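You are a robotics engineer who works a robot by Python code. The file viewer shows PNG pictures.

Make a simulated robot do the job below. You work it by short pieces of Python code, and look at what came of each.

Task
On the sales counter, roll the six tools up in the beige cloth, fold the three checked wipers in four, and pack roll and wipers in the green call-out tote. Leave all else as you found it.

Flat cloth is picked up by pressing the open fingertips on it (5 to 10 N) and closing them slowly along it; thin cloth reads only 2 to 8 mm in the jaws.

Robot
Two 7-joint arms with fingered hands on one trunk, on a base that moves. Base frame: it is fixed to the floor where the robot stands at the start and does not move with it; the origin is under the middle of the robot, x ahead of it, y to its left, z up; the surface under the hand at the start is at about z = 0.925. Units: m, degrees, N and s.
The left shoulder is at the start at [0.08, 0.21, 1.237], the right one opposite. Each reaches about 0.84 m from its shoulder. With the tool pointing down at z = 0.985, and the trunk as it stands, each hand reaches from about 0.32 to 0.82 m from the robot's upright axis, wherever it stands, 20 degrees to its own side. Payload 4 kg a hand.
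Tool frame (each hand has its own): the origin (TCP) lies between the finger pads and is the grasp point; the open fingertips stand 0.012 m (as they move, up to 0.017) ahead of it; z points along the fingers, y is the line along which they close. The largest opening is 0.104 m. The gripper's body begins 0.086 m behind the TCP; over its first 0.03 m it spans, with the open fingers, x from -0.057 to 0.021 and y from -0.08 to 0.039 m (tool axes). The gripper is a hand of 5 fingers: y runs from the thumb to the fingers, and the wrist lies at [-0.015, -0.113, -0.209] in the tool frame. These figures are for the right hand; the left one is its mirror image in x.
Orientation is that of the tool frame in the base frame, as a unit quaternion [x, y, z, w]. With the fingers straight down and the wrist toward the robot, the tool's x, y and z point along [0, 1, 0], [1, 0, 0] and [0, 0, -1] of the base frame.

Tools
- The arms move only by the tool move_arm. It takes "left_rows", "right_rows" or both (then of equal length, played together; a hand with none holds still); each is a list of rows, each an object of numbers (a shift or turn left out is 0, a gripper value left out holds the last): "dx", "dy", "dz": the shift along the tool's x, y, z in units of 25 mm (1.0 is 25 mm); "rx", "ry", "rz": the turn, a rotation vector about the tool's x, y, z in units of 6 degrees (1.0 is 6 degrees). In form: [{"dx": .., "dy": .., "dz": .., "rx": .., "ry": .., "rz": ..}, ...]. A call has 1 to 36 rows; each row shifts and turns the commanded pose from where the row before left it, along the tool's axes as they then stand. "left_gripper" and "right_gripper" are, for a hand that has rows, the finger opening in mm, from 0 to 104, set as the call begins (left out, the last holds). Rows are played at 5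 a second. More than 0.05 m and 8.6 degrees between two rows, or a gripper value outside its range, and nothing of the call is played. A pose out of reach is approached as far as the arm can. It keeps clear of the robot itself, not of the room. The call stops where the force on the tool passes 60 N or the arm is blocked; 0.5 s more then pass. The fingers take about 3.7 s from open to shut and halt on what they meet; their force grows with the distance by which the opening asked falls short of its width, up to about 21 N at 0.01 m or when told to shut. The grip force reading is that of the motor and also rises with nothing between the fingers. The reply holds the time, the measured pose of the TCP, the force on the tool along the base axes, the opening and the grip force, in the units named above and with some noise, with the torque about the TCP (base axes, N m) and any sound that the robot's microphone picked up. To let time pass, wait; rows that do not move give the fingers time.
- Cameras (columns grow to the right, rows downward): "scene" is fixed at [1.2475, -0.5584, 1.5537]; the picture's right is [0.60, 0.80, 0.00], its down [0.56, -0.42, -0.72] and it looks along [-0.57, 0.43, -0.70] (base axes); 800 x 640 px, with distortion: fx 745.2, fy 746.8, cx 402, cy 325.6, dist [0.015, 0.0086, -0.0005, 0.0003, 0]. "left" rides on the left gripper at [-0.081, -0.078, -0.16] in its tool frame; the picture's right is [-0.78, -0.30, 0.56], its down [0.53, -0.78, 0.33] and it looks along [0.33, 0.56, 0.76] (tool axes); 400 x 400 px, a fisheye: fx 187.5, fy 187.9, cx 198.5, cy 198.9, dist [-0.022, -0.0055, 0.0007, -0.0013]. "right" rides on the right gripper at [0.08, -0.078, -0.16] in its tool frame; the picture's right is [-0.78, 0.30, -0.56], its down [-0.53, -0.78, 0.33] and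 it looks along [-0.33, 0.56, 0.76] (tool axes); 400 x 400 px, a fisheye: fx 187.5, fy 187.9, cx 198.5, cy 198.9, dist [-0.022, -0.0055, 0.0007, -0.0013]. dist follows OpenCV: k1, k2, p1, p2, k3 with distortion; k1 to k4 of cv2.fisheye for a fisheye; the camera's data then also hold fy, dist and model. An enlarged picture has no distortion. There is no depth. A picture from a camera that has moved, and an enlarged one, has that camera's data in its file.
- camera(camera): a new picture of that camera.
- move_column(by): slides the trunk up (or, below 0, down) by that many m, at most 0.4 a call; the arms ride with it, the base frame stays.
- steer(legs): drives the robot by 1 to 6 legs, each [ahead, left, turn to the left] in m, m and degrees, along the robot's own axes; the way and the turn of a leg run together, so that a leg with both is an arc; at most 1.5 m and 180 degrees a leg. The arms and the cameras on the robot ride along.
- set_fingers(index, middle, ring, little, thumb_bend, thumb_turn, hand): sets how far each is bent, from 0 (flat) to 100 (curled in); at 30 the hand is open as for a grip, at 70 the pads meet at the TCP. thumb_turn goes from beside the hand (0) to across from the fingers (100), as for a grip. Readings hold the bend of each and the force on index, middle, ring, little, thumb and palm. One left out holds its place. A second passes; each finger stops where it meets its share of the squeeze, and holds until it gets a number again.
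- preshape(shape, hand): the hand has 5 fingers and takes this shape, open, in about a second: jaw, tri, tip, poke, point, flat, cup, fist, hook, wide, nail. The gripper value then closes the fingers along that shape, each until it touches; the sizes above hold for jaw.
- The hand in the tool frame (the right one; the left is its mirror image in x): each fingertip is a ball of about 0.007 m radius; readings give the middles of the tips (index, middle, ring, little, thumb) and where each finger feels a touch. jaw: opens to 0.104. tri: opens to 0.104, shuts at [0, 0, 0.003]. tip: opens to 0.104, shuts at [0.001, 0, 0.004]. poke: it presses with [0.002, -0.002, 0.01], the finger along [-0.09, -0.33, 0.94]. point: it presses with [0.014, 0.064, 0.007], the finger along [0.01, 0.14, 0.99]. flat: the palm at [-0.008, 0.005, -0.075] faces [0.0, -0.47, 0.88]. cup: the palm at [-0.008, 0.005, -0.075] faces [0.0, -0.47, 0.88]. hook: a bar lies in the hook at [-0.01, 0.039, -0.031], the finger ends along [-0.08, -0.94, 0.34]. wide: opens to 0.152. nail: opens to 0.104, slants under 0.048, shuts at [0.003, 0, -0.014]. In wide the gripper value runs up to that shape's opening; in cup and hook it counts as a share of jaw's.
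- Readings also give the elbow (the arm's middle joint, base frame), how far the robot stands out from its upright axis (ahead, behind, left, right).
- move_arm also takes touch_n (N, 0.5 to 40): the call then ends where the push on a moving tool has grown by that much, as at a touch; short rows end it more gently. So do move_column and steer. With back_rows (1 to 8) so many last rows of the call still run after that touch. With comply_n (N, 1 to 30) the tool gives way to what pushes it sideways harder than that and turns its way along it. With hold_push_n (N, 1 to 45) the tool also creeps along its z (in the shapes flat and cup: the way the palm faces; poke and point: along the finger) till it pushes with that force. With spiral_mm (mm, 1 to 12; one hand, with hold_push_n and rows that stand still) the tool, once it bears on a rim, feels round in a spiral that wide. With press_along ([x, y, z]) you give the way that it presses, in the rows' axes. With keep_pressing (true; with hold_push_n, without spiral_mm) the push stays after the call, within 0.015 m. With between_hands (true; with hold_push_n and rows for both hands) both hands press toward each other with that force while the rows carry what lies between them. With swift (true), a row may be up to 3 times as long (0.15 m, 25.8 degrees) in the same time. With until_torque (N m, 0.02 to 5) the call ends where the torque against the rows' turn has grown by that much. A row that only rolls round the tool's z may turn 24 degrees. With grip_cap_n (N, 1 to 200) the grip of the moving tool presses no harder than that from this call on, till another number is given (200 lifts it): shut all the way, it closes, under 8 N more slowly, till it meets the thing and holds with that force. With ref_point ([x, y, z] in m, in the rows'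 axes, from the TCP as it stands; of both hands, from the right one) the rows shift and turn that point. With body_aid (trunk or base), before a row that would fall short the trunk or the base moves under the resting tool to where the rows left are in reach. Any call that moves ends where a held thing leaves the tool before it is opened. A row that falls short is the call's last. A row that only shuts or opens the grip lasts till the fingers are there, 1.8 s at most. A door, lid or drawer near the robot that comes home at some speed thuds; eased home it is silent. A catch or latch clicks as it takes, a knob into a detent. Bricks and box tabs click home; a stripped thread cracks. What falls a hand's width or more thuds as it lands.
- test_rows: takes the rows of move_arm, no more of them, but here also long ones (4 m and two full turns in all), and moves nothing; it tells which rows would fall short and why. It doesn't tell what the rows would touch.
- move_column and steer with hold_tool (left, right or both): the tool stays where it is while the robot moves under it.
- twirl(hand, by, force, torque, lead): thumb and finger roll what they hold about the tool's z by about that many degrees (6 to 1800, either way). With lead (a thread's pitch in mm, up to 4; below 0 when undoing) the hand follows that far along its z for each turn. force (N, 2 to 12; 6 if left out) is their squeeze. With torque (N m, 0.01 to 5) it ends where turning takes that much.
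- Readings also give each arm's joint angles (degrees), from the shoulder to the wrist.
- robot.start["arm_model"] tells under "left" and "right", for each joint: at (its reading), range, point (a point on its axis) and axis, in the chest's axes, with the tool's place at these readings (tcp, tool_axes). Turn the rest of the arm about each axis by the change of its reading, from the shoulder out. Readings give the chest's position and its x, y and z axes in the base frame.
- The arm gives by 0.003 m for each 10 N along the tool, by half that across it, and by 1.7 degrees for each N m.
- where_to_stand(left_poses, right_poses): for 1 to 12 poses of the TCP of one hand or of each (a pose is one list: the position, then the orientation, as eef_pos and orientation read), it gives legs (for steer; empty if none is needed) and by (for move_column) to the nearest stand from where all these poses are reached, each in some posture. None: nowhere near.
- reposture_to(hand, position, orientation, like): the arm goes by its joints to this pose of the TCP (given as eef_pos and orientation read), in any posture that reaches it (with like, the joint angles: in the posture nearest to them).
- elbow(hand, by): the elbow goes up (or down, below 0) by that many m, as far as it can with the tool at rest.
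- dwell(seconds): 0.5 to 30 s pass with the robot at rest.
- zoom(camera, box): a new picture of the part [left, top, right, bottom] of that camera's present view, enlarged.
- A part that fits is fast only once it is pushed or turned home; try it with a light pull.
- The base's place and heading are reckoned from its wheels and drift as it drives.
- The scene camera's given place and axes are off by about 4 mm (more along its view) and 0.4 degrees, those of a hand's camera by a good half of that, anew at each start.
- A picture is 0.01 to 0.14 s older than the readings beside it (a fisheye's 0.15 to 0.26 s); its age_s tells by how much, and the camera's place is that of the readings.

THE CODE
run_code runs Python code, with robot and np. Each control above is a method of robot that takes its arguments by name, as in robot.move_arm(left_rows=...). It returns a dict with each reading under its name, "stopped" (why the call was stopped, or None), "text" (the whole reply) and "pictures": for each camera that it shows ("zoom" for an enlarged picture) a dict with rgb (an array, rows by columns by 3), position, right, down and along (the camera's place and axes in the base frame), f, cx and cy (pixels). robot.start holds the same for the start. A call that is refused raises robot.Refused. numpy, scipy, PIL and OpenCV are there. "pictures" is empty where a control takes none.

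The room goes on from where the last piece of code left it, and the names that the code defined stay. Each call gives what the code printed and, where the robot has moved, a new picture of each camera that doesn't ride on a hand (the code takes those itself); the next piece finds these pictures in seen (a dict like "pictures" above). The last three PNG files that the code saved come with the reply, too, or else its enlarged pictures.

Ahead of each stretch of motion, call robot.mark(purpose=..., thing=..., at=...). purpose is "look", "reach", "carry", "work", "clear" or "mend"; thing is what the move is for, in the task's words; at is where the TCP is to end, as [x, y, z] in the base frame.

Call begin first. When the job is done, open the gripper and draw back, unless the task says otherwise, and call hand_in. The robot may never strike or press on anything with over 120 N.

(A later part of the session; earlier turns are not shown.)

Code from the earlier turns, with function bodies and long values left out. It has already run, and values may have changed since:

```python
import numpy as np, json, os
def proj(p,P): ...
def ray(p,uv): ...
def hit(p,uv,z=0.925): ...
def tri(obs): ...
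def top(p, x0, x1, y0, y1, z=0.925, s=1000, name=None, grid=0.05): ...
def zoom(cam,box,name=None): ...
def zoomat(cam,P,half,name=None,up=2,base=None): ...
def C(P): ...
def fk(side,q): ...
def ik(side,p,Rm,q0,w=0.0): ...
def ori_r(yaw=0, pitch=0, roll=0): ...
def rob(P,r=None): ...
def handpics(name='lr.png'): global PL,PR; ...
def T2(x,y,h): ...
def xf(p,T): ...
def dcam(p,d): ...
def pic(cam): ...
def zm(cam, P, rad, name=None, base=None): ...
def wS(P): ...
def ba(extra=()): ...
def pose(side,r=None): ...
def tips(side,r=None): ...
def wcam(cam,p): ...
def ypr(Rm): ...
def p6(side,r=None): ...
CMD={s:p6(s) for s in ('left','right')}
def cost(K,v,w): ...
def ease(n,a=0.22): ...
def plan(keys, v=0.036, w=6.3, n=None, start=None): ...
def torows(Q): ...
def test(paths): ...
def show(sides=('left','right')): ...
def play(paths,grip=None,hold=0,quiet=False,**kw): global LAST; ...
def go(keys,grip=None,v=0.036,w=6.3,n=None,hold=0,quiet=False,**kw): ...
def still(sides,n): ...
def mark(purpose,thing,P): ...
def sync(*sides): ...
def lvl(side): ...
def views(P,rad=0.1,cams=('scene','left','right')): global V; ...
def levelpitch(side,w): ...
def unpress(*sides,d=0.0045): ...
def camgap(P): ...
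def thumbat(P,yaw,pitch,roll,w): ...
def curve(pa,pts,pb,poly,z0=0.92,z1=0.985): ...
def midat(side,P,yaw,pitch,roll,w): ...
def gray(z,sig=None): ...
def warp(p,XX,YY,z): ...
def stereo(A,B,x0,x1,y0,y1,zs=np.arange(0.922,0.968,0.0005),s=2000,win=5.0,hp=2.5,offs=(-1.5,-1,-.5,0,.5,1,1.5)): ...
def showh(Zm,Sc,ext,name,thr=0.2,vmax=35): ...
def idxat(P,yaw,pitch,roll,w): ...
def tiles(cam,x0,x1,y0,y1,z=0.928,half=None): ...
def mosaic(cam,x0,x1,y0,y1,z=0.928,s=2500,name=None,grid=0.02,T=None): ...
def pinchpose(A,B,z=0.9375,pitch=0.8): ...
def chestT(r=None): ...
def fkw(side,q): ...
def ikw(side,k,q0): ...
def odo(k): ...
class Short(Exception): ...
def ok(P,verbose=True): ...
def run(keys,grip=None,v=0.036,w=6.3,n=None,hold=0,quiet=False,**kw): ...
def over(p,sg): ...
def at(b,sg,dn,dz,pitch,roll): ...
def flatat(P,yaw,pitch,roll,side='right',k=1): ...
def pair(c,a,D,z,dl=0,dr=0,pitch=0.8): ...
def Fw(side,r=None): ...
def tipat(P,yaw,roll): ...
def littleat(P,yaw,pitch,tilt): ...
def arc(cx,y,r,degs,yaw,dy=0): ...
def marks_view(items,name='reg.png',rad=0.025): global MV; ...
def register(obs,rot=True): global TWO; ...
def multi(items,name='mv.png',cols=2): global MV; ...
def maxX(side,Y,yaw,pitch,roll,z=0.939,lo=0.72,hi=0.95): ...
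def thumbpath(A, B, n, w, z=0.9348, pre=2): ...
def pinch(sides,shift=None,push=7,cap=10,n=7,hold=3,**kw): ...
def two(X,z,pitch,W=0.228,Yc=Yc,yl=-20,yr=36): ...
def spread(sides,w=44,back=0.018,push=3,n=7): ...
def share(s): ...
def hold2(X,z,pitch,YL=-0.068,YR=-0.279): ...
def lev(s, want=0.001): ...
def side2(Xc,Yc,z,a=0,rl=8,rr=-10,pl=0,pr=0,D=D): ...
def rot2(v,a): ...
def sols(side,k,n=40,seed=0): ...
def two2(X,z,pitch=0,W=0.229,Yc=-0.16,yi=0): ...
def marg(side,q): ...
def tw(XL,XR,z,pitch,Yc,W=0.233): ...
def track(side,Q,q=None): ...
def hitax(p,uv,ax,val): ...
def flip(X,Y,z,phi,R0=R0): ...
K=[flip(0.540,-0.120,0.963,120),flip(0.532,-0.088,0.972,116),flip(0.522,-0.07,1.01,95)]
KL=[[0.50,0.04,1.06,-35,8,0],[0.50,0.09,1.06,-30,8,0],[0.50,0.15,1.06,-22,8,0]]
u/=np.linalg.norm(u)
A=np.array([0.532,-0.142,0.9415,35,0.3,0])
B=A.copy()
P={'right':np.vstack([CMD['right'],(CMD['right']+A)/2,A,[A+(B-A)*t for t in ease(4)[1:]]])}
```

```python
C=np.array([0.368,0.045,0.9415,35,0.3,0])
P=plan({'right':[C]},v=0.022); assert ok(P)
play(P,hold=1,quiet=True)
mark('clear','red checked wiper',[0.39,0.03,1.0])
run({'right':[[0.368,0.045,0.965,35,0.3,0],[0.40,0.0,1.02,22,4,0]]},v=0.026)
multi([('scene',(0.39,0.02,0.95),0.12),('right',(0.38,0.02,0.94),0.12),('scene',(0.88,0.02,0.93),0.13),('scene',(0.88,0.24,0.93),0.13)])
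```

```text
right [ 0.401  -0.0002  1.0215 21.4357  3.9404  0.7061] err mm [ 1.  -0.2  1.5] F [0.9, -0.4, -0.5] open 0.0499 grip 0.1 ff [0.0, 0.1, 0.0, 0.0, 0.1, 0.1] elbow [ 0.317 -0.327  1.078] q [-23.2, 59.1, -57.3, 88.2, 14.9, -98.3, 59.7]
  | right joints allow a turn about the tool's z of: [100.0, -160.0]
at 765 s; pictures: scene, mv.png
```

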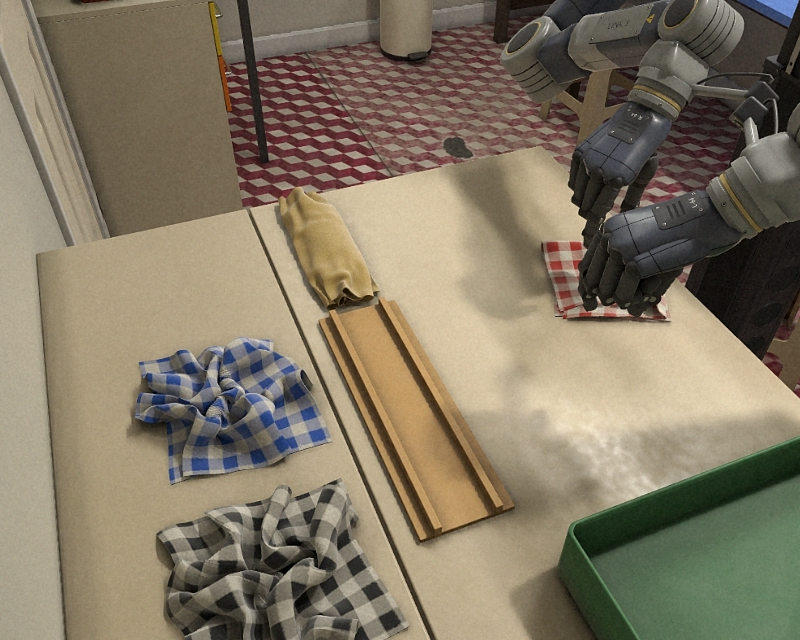

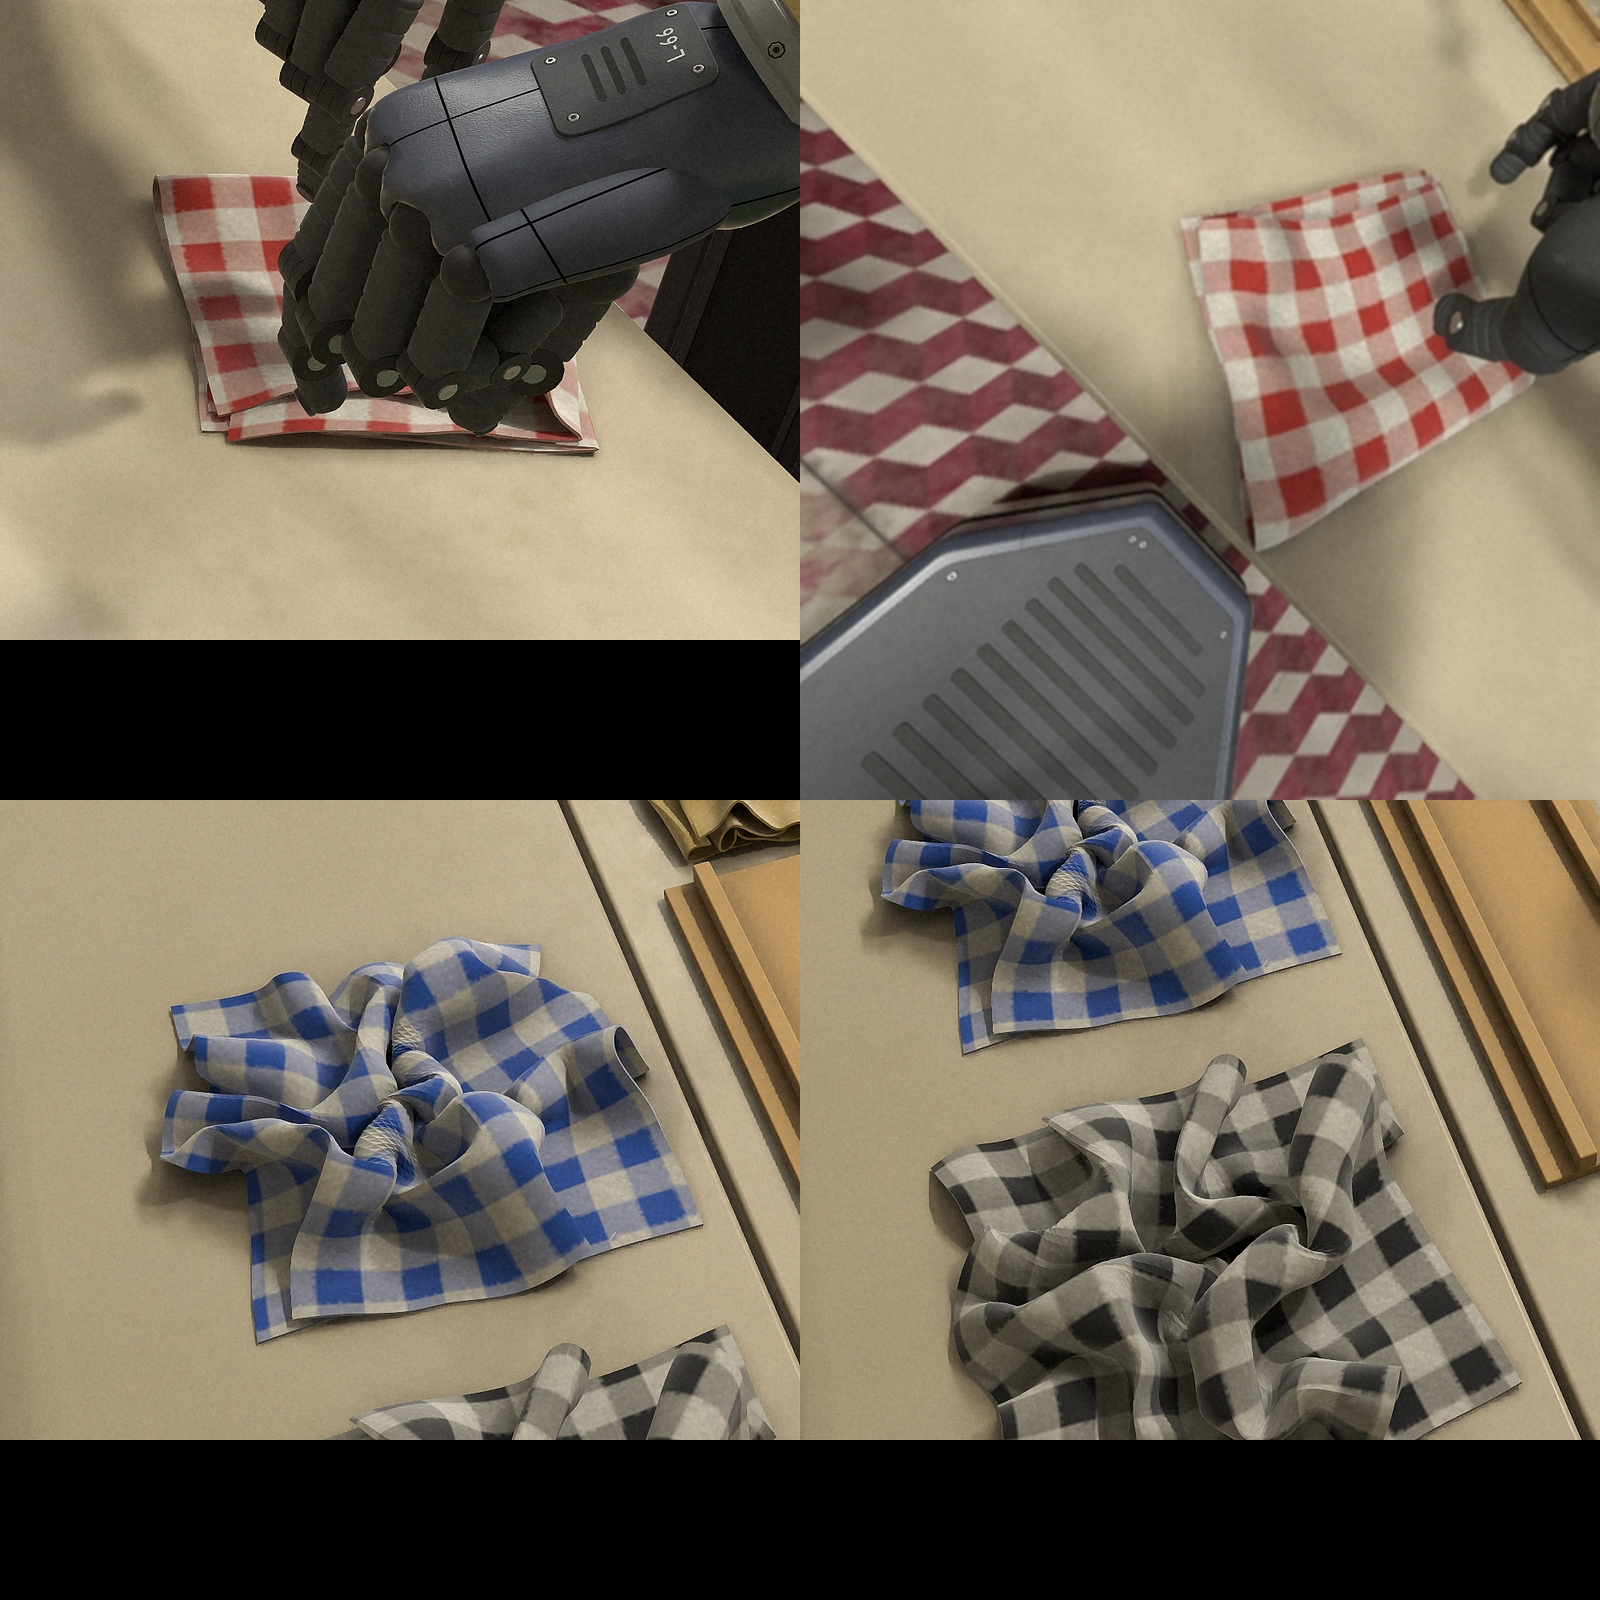

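```python
mosaic('scene',0.72,1.02,-0.12,0.40,name='m.png');
multi([('scene',(0.82,0.02,0.94),0.075),('right',(0.82,0.02,0.94),0.11),('scene',(0.82,0.19,0.94),0.075),('right',(0.82,0.22,0.94),0.11)])
```

```text
at 765 s; pictures: m.png, mv.png
```

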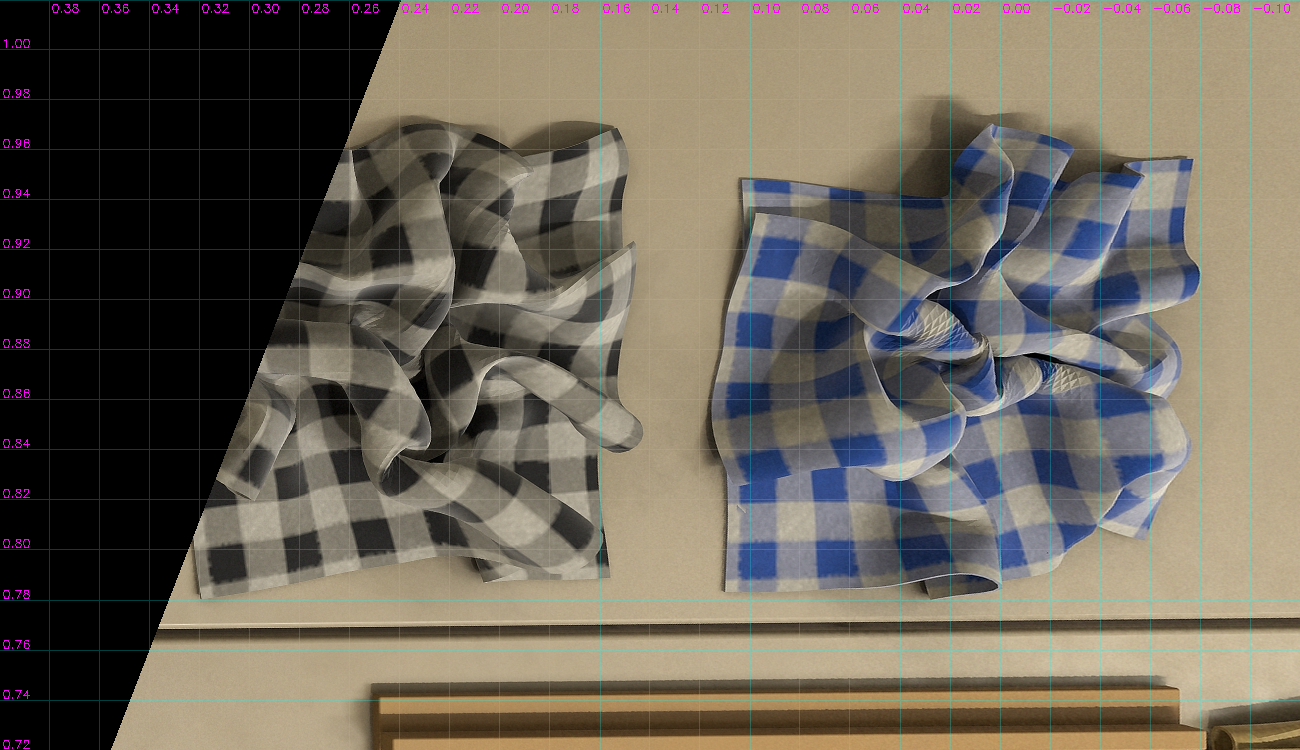

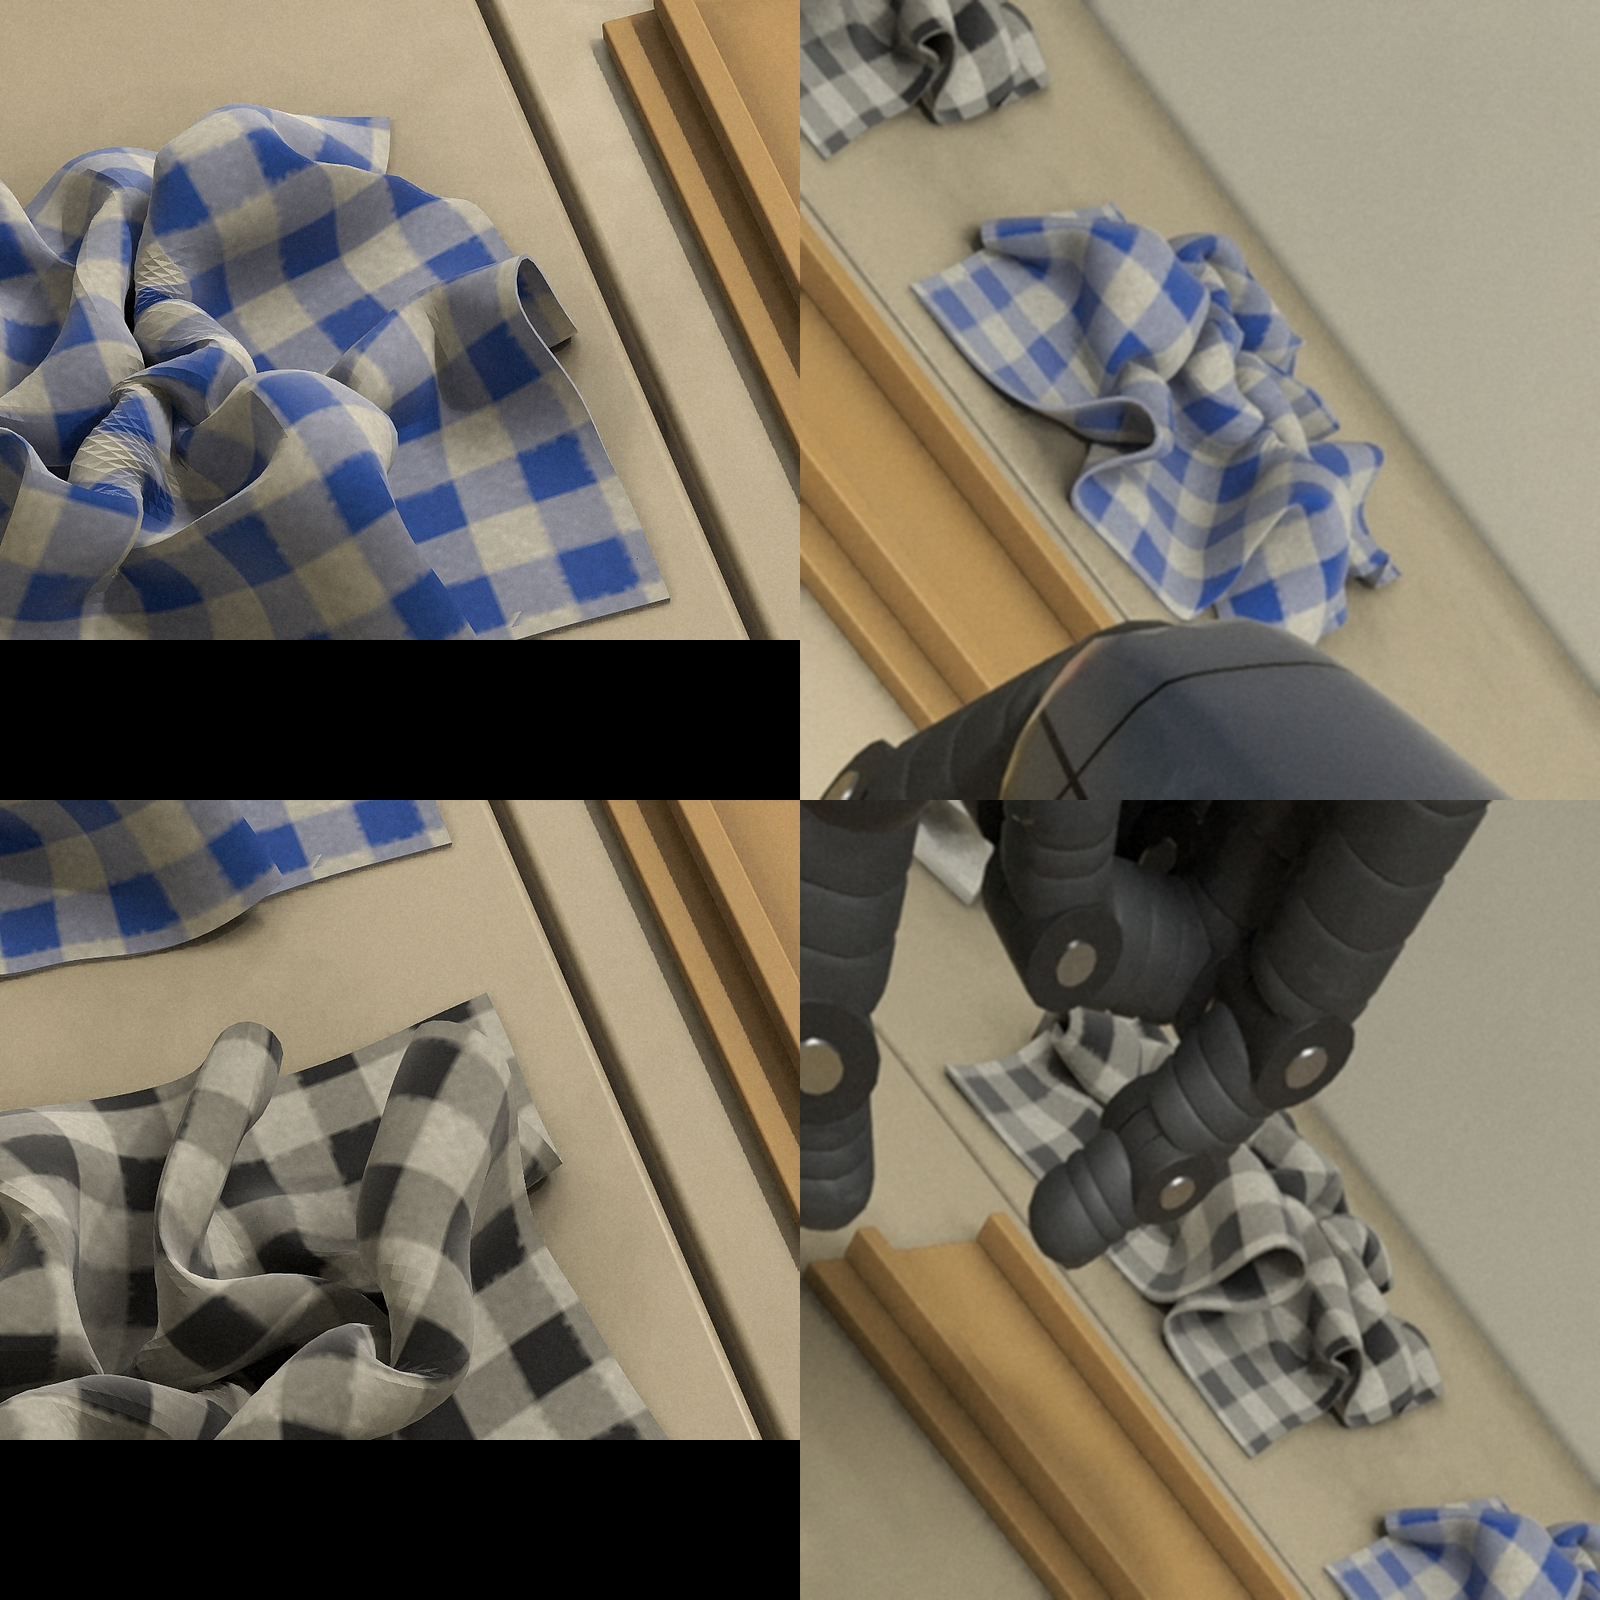

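```python
def curve3(pa,A,pb,B,n=60):
    # for every point of polyline A find the point of polyline B whose ray passes nearest
    B=np.array(B,float); t=np.linspace(0,len(B)-1,n*len(B)); Bd=np.c_[np.interp(t,np.arange(len(B)),B[:,0]),np.interp(t,np.arange(len(B)),B[:,1])]
    rb=np.array([ray(pb,u) for u in Bd]); base=pb['position']-pa['position']
    for a in A:
        ra=ray(pa,a); nn=np.cross(base,ra); nn/=np.linalg.norm(nn); e=rb@nn
        idx=np.where(e[:-1]*e[1:]<0)[0]
        if len(idx)==0: idx=[np.argmin(abs(e))]
        print(a,[(np.round(tri([(pa,a),(pb,Bd[i])])[0],3).tolist(),np.round(Bd[i]).tolist()) for i in idx])
Bc=[(912,287),(960,370),(1030,407),(1100,400),(1140,410),(1158,435),(1140,452),(1100,462),(1073,492),(1180,615)]
curve3(MV[0],[(668,598),(600,445),(570,375),(530,330),(517,290),(527,258),(545,280),(575,335),(470,202)],MV[1],[(u-800,v) for u,v in Bc])
for k in ([0.80,0.02,0.945,-90,0,45],[0.80,0.02,0.945,-75,0,48],[0.80,0.02,0.945,-65,0,45],[0.80,0.02,0.945,90,0,-45],[0.80,0.02,0.945,70,0,-45]):
    s=sols('left',k,n=12); print(k,[(round(m),np.round(q).tolist(),np.round(e,2).tolist()) for m,q,e in s[:2]])
```

```text
(668, 598) [([0.784, 0.107, 0.927], [112.0, 287.0])]
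(600, 445) [([0.785, 0.065, 0.93], [197.0, 390.0])]
(570, 375) [([0.787, 0.05, 0.94], [252.0, 405.0])]
(530, 330) [([0.794, 0.042, 0.949], [299.0, 400.0]), ([0.791, 0.026, 0.931], [284.0, 480.0]), ([0.79, 0.023, 0.927], [279.0, 499.0])]
(517, 290) [([0.794, 0.035, 0.955], [330.0, 408.0]), ([0.793, 0.025, 0.944], [321.0, 457.0]), ([0.79, 0.01, 0.928], [306.0, 530.0])]
(527, 258) [([0.79, 0.029, 0.959], [346.0, 419.0]), ([0.789, 0.023, 0.952], [340.0, 452.0]), ([0.785, 0.003, 0.931], [321.0, 547.0])]
(545, 280) [([0.788, 0.036, 0.957], [326.0, 407.0]), ([0.786, 0.026, 0.946], [316.0, 458.0]), ([0.783, 0.012, 0.931], [301.0, 524.0])]
(575, 335) [([0.784, 0.046, 0.948], [277.0, 402.0])]
(470, 202) [([0.793, -0.021, 0.928], [370.0, 604.0])]
[0.8, 0.02, 0.945, -90, 0, 45] []
[0.8, 0.02, 0.945, -75, 0, 48] [(25, [8.0, 62.0, 3.0, 27.0, -137.0, 48.0, 60.0], [0.33, 0.04, 1.08]), (25, [14.0, 63.0, -24.0, 27.0, -116.0, 44.0, 65.0], [0.33, 0.08, 1.09])]
[0.8, 0.02, 0.945, -65, 0, 45] [(29, [12.0, 62.0, -23.0, 31.0, -132.0, 40.0, 86.0], [0.33, 0.07, 1.08]), (29, [22.0, 74.0, -86.0, 31.0, -79.0, 25.0, 94.0], [0.34, 0.14, 1.16])]
[0.8, 0.02, 0.945, 90, 0, -45] [(9, [-13.0, 70.0, 31.0, 11.0, 95.0, 55.0, -43.0], [0.34, -0.06, 1.12]), (9, [-5.0, 75.0, -95.0, 11.0, -147.0, 59.0, -32.0], [0.37, 0.01, 1.16])]
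[0.8, 0.02, 0.945, 70, 0, -45] [(34, [-17.0, 60.0, 43.0, 36.0, 116.0, 38.0, -86.0], [0.31, -0.08, 1.08]), (34, [-21.0, 64.0, 61.0, 36.0, -78.0, -33.0, 91.0], [0.32, -0.1, 1.1])]
at 765 s; pictures: none, as the robot has not moved
```

```python
G=np.array([0.805,0.033,0.9435,-70,0,45]); zt=ori_r(*G[3:])[:,2]
pre=G.copy(); pre[:3]-=0.04*zt
KL=[[0.62,0.09,1.04,-45,4,20],[0.73,0.03,1.0,-66,0,41],pre]
KR=[[0.43,-0.10,1.05,8,3,20],[0.46,-0.18,1.07,-12,0,45],[0.48,-0.21,1.08,-22,0,60]]
P=plan({'left':KL+[G],'right':KR+[KR[-1]]}); print(ok(P),camgap(P))
track('left',P['left'][::3]); track('right',P['right'][::3]);
```

```text
True [0.119 0.122 0.129 0.141 0.158 0.179 0.202 0.225 0.251 0.278 0.308 0.339 0.37  0.399 0.423 0.44  0.456 0.465]
[  0.5    0.15   1.06 -22.     8.     0.  ] e 0.0 q [ 83.  81. -80.  99.  89. -57.  -9.] elb [0.1  0.31 1.19] wr [0.37 0.22 1.25]
[  0.541   0.13    1.055 -29.932   6.656   6.62 ] e 0.0 q [ 74.  82. -81.  93.  86. -56. -14.] elb [0.14 0.3  1.2 ] wr [0.42 0.19 1.25]
[  0.615   0.093   1.041 -43.997   4.183  19.066] e 0.0 q [ 59.  83. -83.  82.  82. -51. -27.] elb [0.22 0.28 1.2 ] wr [0.49 0.14 1.24]
[  0.682   0.052   1.021 -57.848   1.32   32.675] e 0.0 q [ 46.  81. -86.  71.  78. -42. -43.] elb [0.27 0.24 1.19] wr [0.53 0.1  1.2 ]
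[  0.74    0.028   0.995 -67.096   0.     42.096] e 0.0 q [ 37.  76. -84.  57.  83. -35. -66.] elb [0.3  0.2  1.17] wr [0.58 0.08 1.16]
[  0.786   0.025   0.965 -70.      0.     45.   ] e 0.0 q [ 26.  72. -74.  37.  93. -33. -91.] elb [0.33 0.15 1.14] wr [0.62 0.08 1.12]
[ 0.4  -0.    1.02 22.    4.    0.  ] e 0.0 q [-23.  59. -58.  88.  15. -98.  59.] elb [ 0.32 -0.32  1.08] wr [ 0.29 -0.06  1.22]
[ 0.41  -0.036  1.031 17.863  3.83   6.236] e 0.0 q [-16.  55. -55.  96.  16. -99.  60.] elb [ 0.31 -0.36  1.06] wr [ 0.3  -0.11  1.23]
[ 0.429 -0.096  1.049  8.75   3.069 18.988] e 0.0 q [ -3.  47. -49. 108.  17. -97.  62.] elb [ 0.29 -0.41  1.03] wr [ 0.32 -0.2   1.24]
[ 0.446 -0.146  1.061 -2.517  1.169 33.013] e 0.0 q [  6.  37. -43. 116.  17. -93.  65.] elb [ 0.24 -0.44  0.99] wr [ 0.32 -0.27  1.23]
[  0.464  -0.187   1.072 -14.272   0.     48.254] e 0.0 q [ 13.  24. -39. 122.  14. -82.  68.] elb [ 0.18 -0.44  0.96] wr [ 0.31 -0.32  1.2 ]
[  0.48  -0.21   1.08 -22.     0.    60.  ] e 0.0 q [ 17.  14. -36. 124.  12. -68.  70.] elb [ 0.13 -0.43  0.95] wr [ 0.3  -0.34  1.17]
at 765 s; pictures: scene
```

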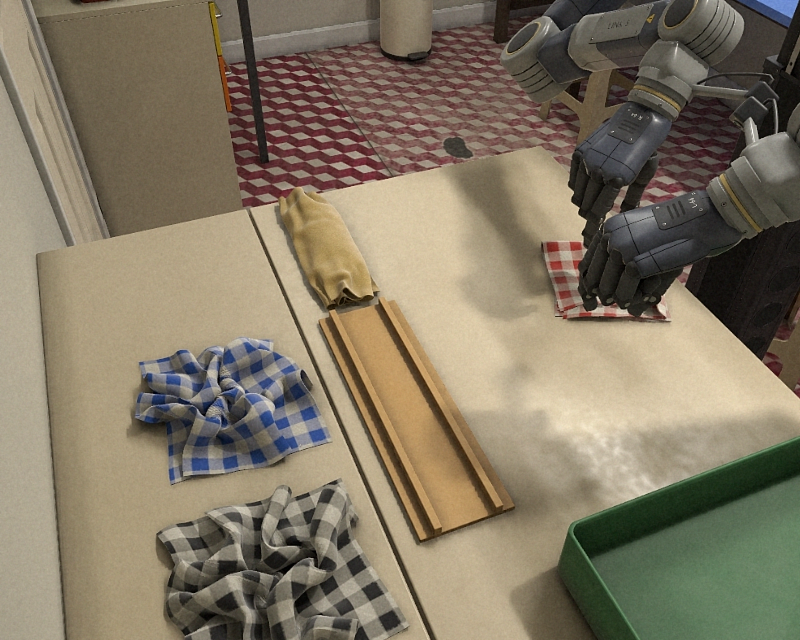

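```python
mark('reach','blue checked wiper',G)
run({'left':KL,'right':KR},grip={'left':40,'right':30},hold=1)
multi([('scene',(0.80,0.03,0.95),0.075),('left',(0.80,0.03,0.945),0.07)])
print(tips('left'))
for c in MV: print(proj(c,[[0.794,0.033,0.955],[0.805,0.033,0.9435]]))
```

```text
left [  0.7777   0.0235   0.9715 -69.927   -0.3761  45.0496] err mm [-0.7  0.2 -0.3] F [-0.7, 2.6, 1.3] open 0.0407 grip 0.1 ff [0.1, 0.0, 0.0, 0.1, 0.0, 0.0] elbow [0.319 0.167 1.149] q [29.4, 73.1, -78.2, 43.2, 91.0, -32.6, -85.1]
right [  0.4801  -0.2109   1.0795 -22.0779  -0.4838  60.1665] err mm [ 0.1 -0.9 -0.5] F [-0.5, -1.8, 0.0] open 0.0286 grip 0.0 ff [0.0, 0.0, 0.0, 0.0, 0.0, 0.0] elbow [ 0.128 -0.438  0.945] q [16.6, 13.7, -36.4, 124.8, 11.6, -68.9, 71.3]
  | left joints allow a turn about the tool's z of: [40.0, -10.0]
  | right joints allow a turn about the tool's z of: [90.0, -240.0]
[[ 0.7896 -0.0005  0.9682]
 [ 0.7509  0.0166  1.0107]
 [ 0.7559  0.0219  1.0287]
 [ 0.7576  0.0249  1.041 ]
 [ 0.7693  0.0508  0.9689]]
[[425.7868 308.8151]
 [384.3837 354.7746]]
[[338.8226 374.4211]
 [372.7328 367.6627]]
at 769 s; pictures: scene, mv.png
```

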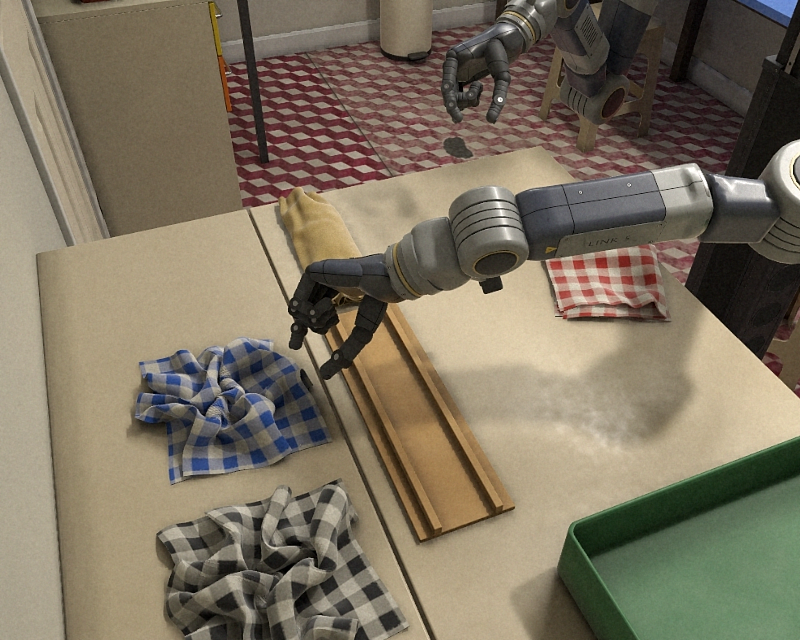

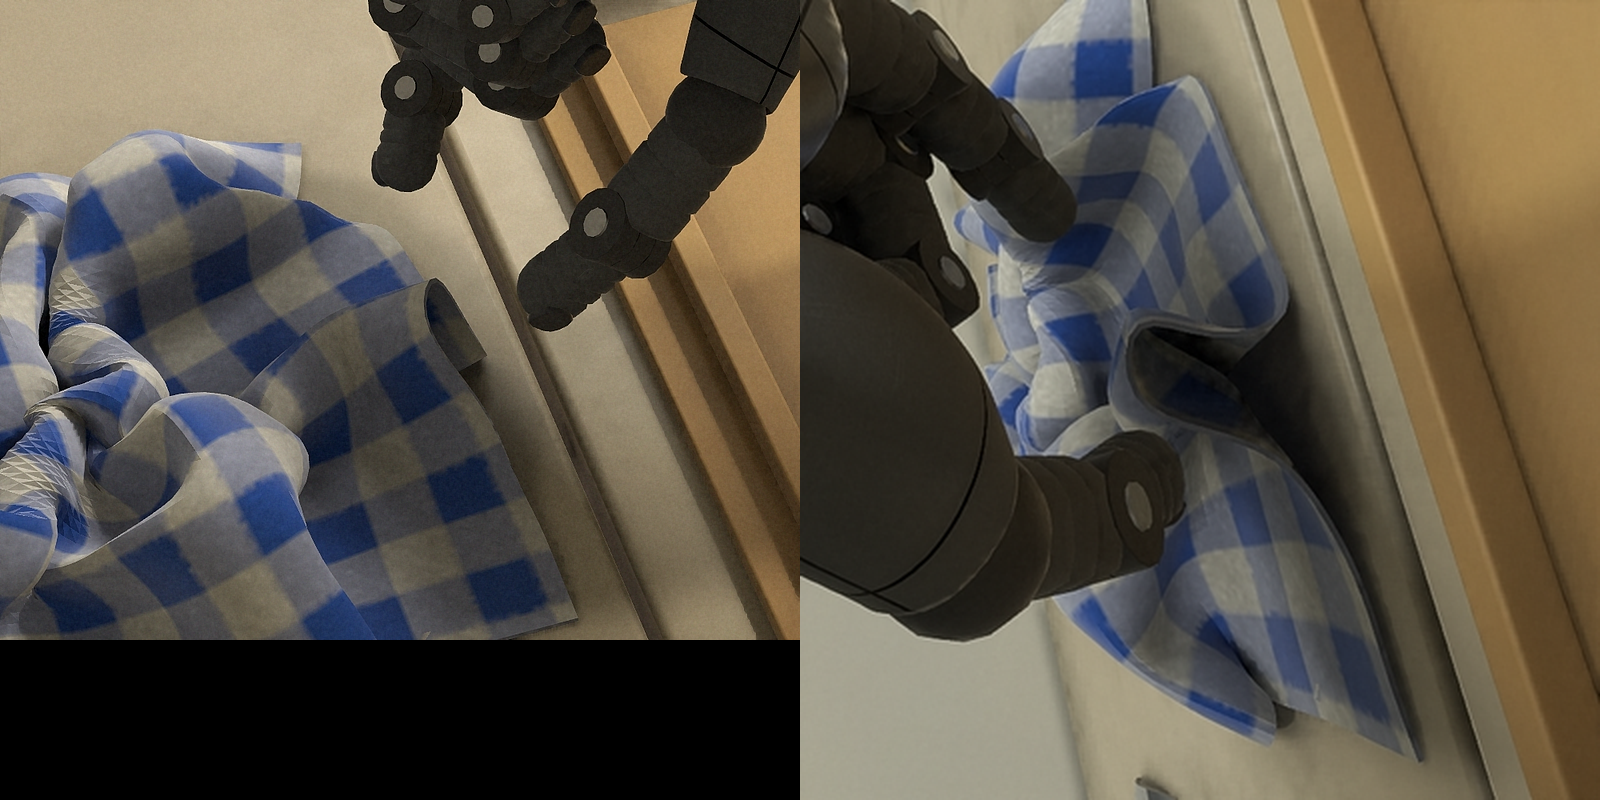

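```python
G=np.array([0.804,0.034,0.945,-70,0,45])
run({'left':[G]},v=0.014,quiet=True)
play(still(['left'],9),grip={'left':0},grip_cap_n=10)
mark('carry','blue checked wiper',[0.60,-0.02,1.25])
run({'left':[[0.80,0.033,0.985,-70,0,45],[0.79,0.03,1.03,-70,0,45]]},v=0.02)
multi([('scene',(0.83,0.03,0.97),0.13),('left',(0.80,0.03,0.99),0.1),('right',(0.80,0.03,0.98),0.13)])
```

```text
left [  0.8032   0.0355   0.9452 -69.927   -0.3761  45.0496] err mm [-0.8  1.5  0.2] F [-0.1, 2.5, 0.3] open 0.0 grip 9.9 ff [0.1, 0.0, 0.1, 0.0, 0.1, 0.0] elbow [0.335 0.13  1.139] q [21.4, 71.5, -69.5, 26.3, 98.8, -34.0, -103.1]
  | left joints allow a turn about the tool's z of: [20.0, -20.0]
left [  0.7899   0.0303   1.0303 -69.927   -0.3761  45.0496] err mm [-0.1  0.3  0.3] F [1.2, 0.5, -0.2] open 0.0 grip 9.6 ff [0.0, 0.0, 0.1, 0.0, 0.0, 0.0] elbow [0.328 0.166 1.18 ] q [28.5, 79.3, -76.0, 41.3, 92.8, -38.3, -84.2]
  | left joints allow a turn about the tool's z of: [30.0, -20.0]
at 777 s; pictures: scene, mv.png
```

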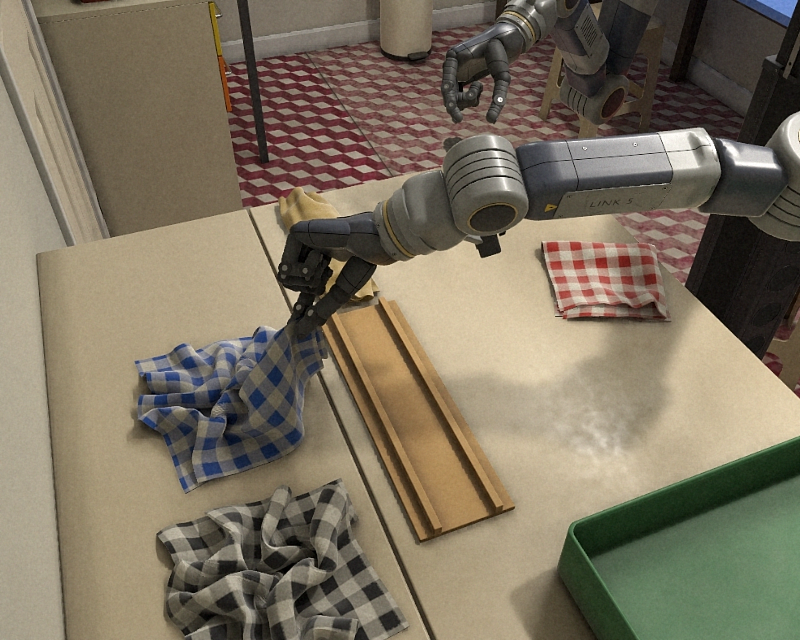

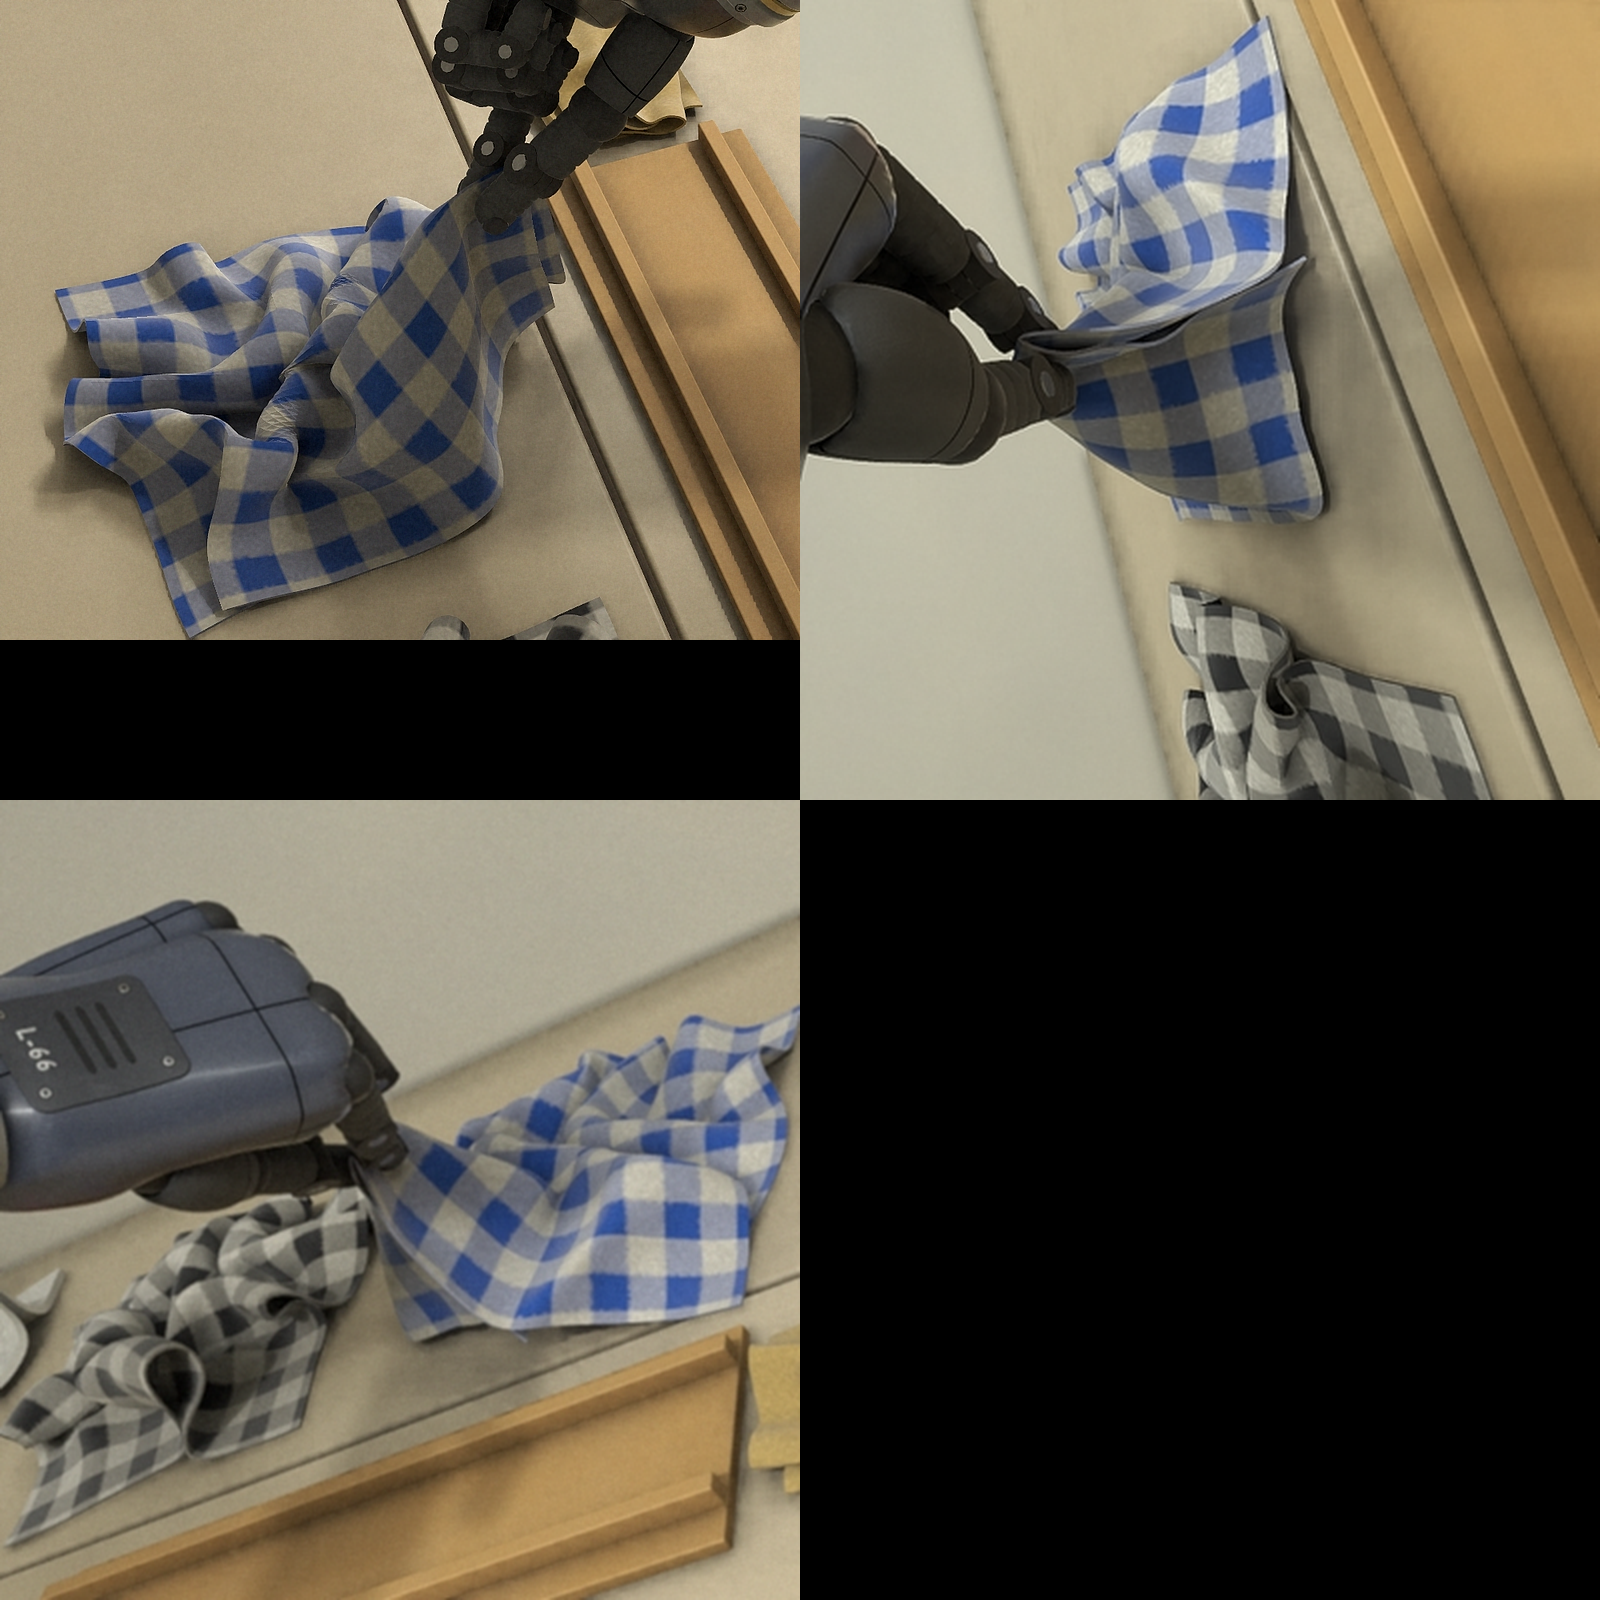

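```python
KL=[[0.775,0.025,1.14,-70,0,48],[0.735,0.01,1.25,-70,0,52],[0.66,-0.015,1.28,-70,0,52],[0.61,-0.03,1.275,-70,0,50]]
mark('carry','blue checked wiper',KL[-1])
run({'left':KL},v=0.032,hold=3)
multi([('scene',(0.61,-0.03,1.12),0.18),('left',(0.61,-0.03,1.15),0.15),('right',(0.61,-0.03,1.12),0.17)])
```

```text
left [  0.61    -0.0317   1.2752 -69.8954  -0.7805  50.1158] err mm [-0.  -1.7  0.2] F [-0.8, -0.3, 1.2] open 0.0 grip 9.8 ff [0.0, 0.1, 0.1, 0.1, 0.0, 0.0] elbow [0.268 0.238 1.289] q [47.1, 101.0, -61.7, 90.9, 78.3, -63.8, -38.5]
  | left joints allow a turn about the tool's z of: [0.0, -250.0]
at 781 s; pictures: scene, mv.png
```

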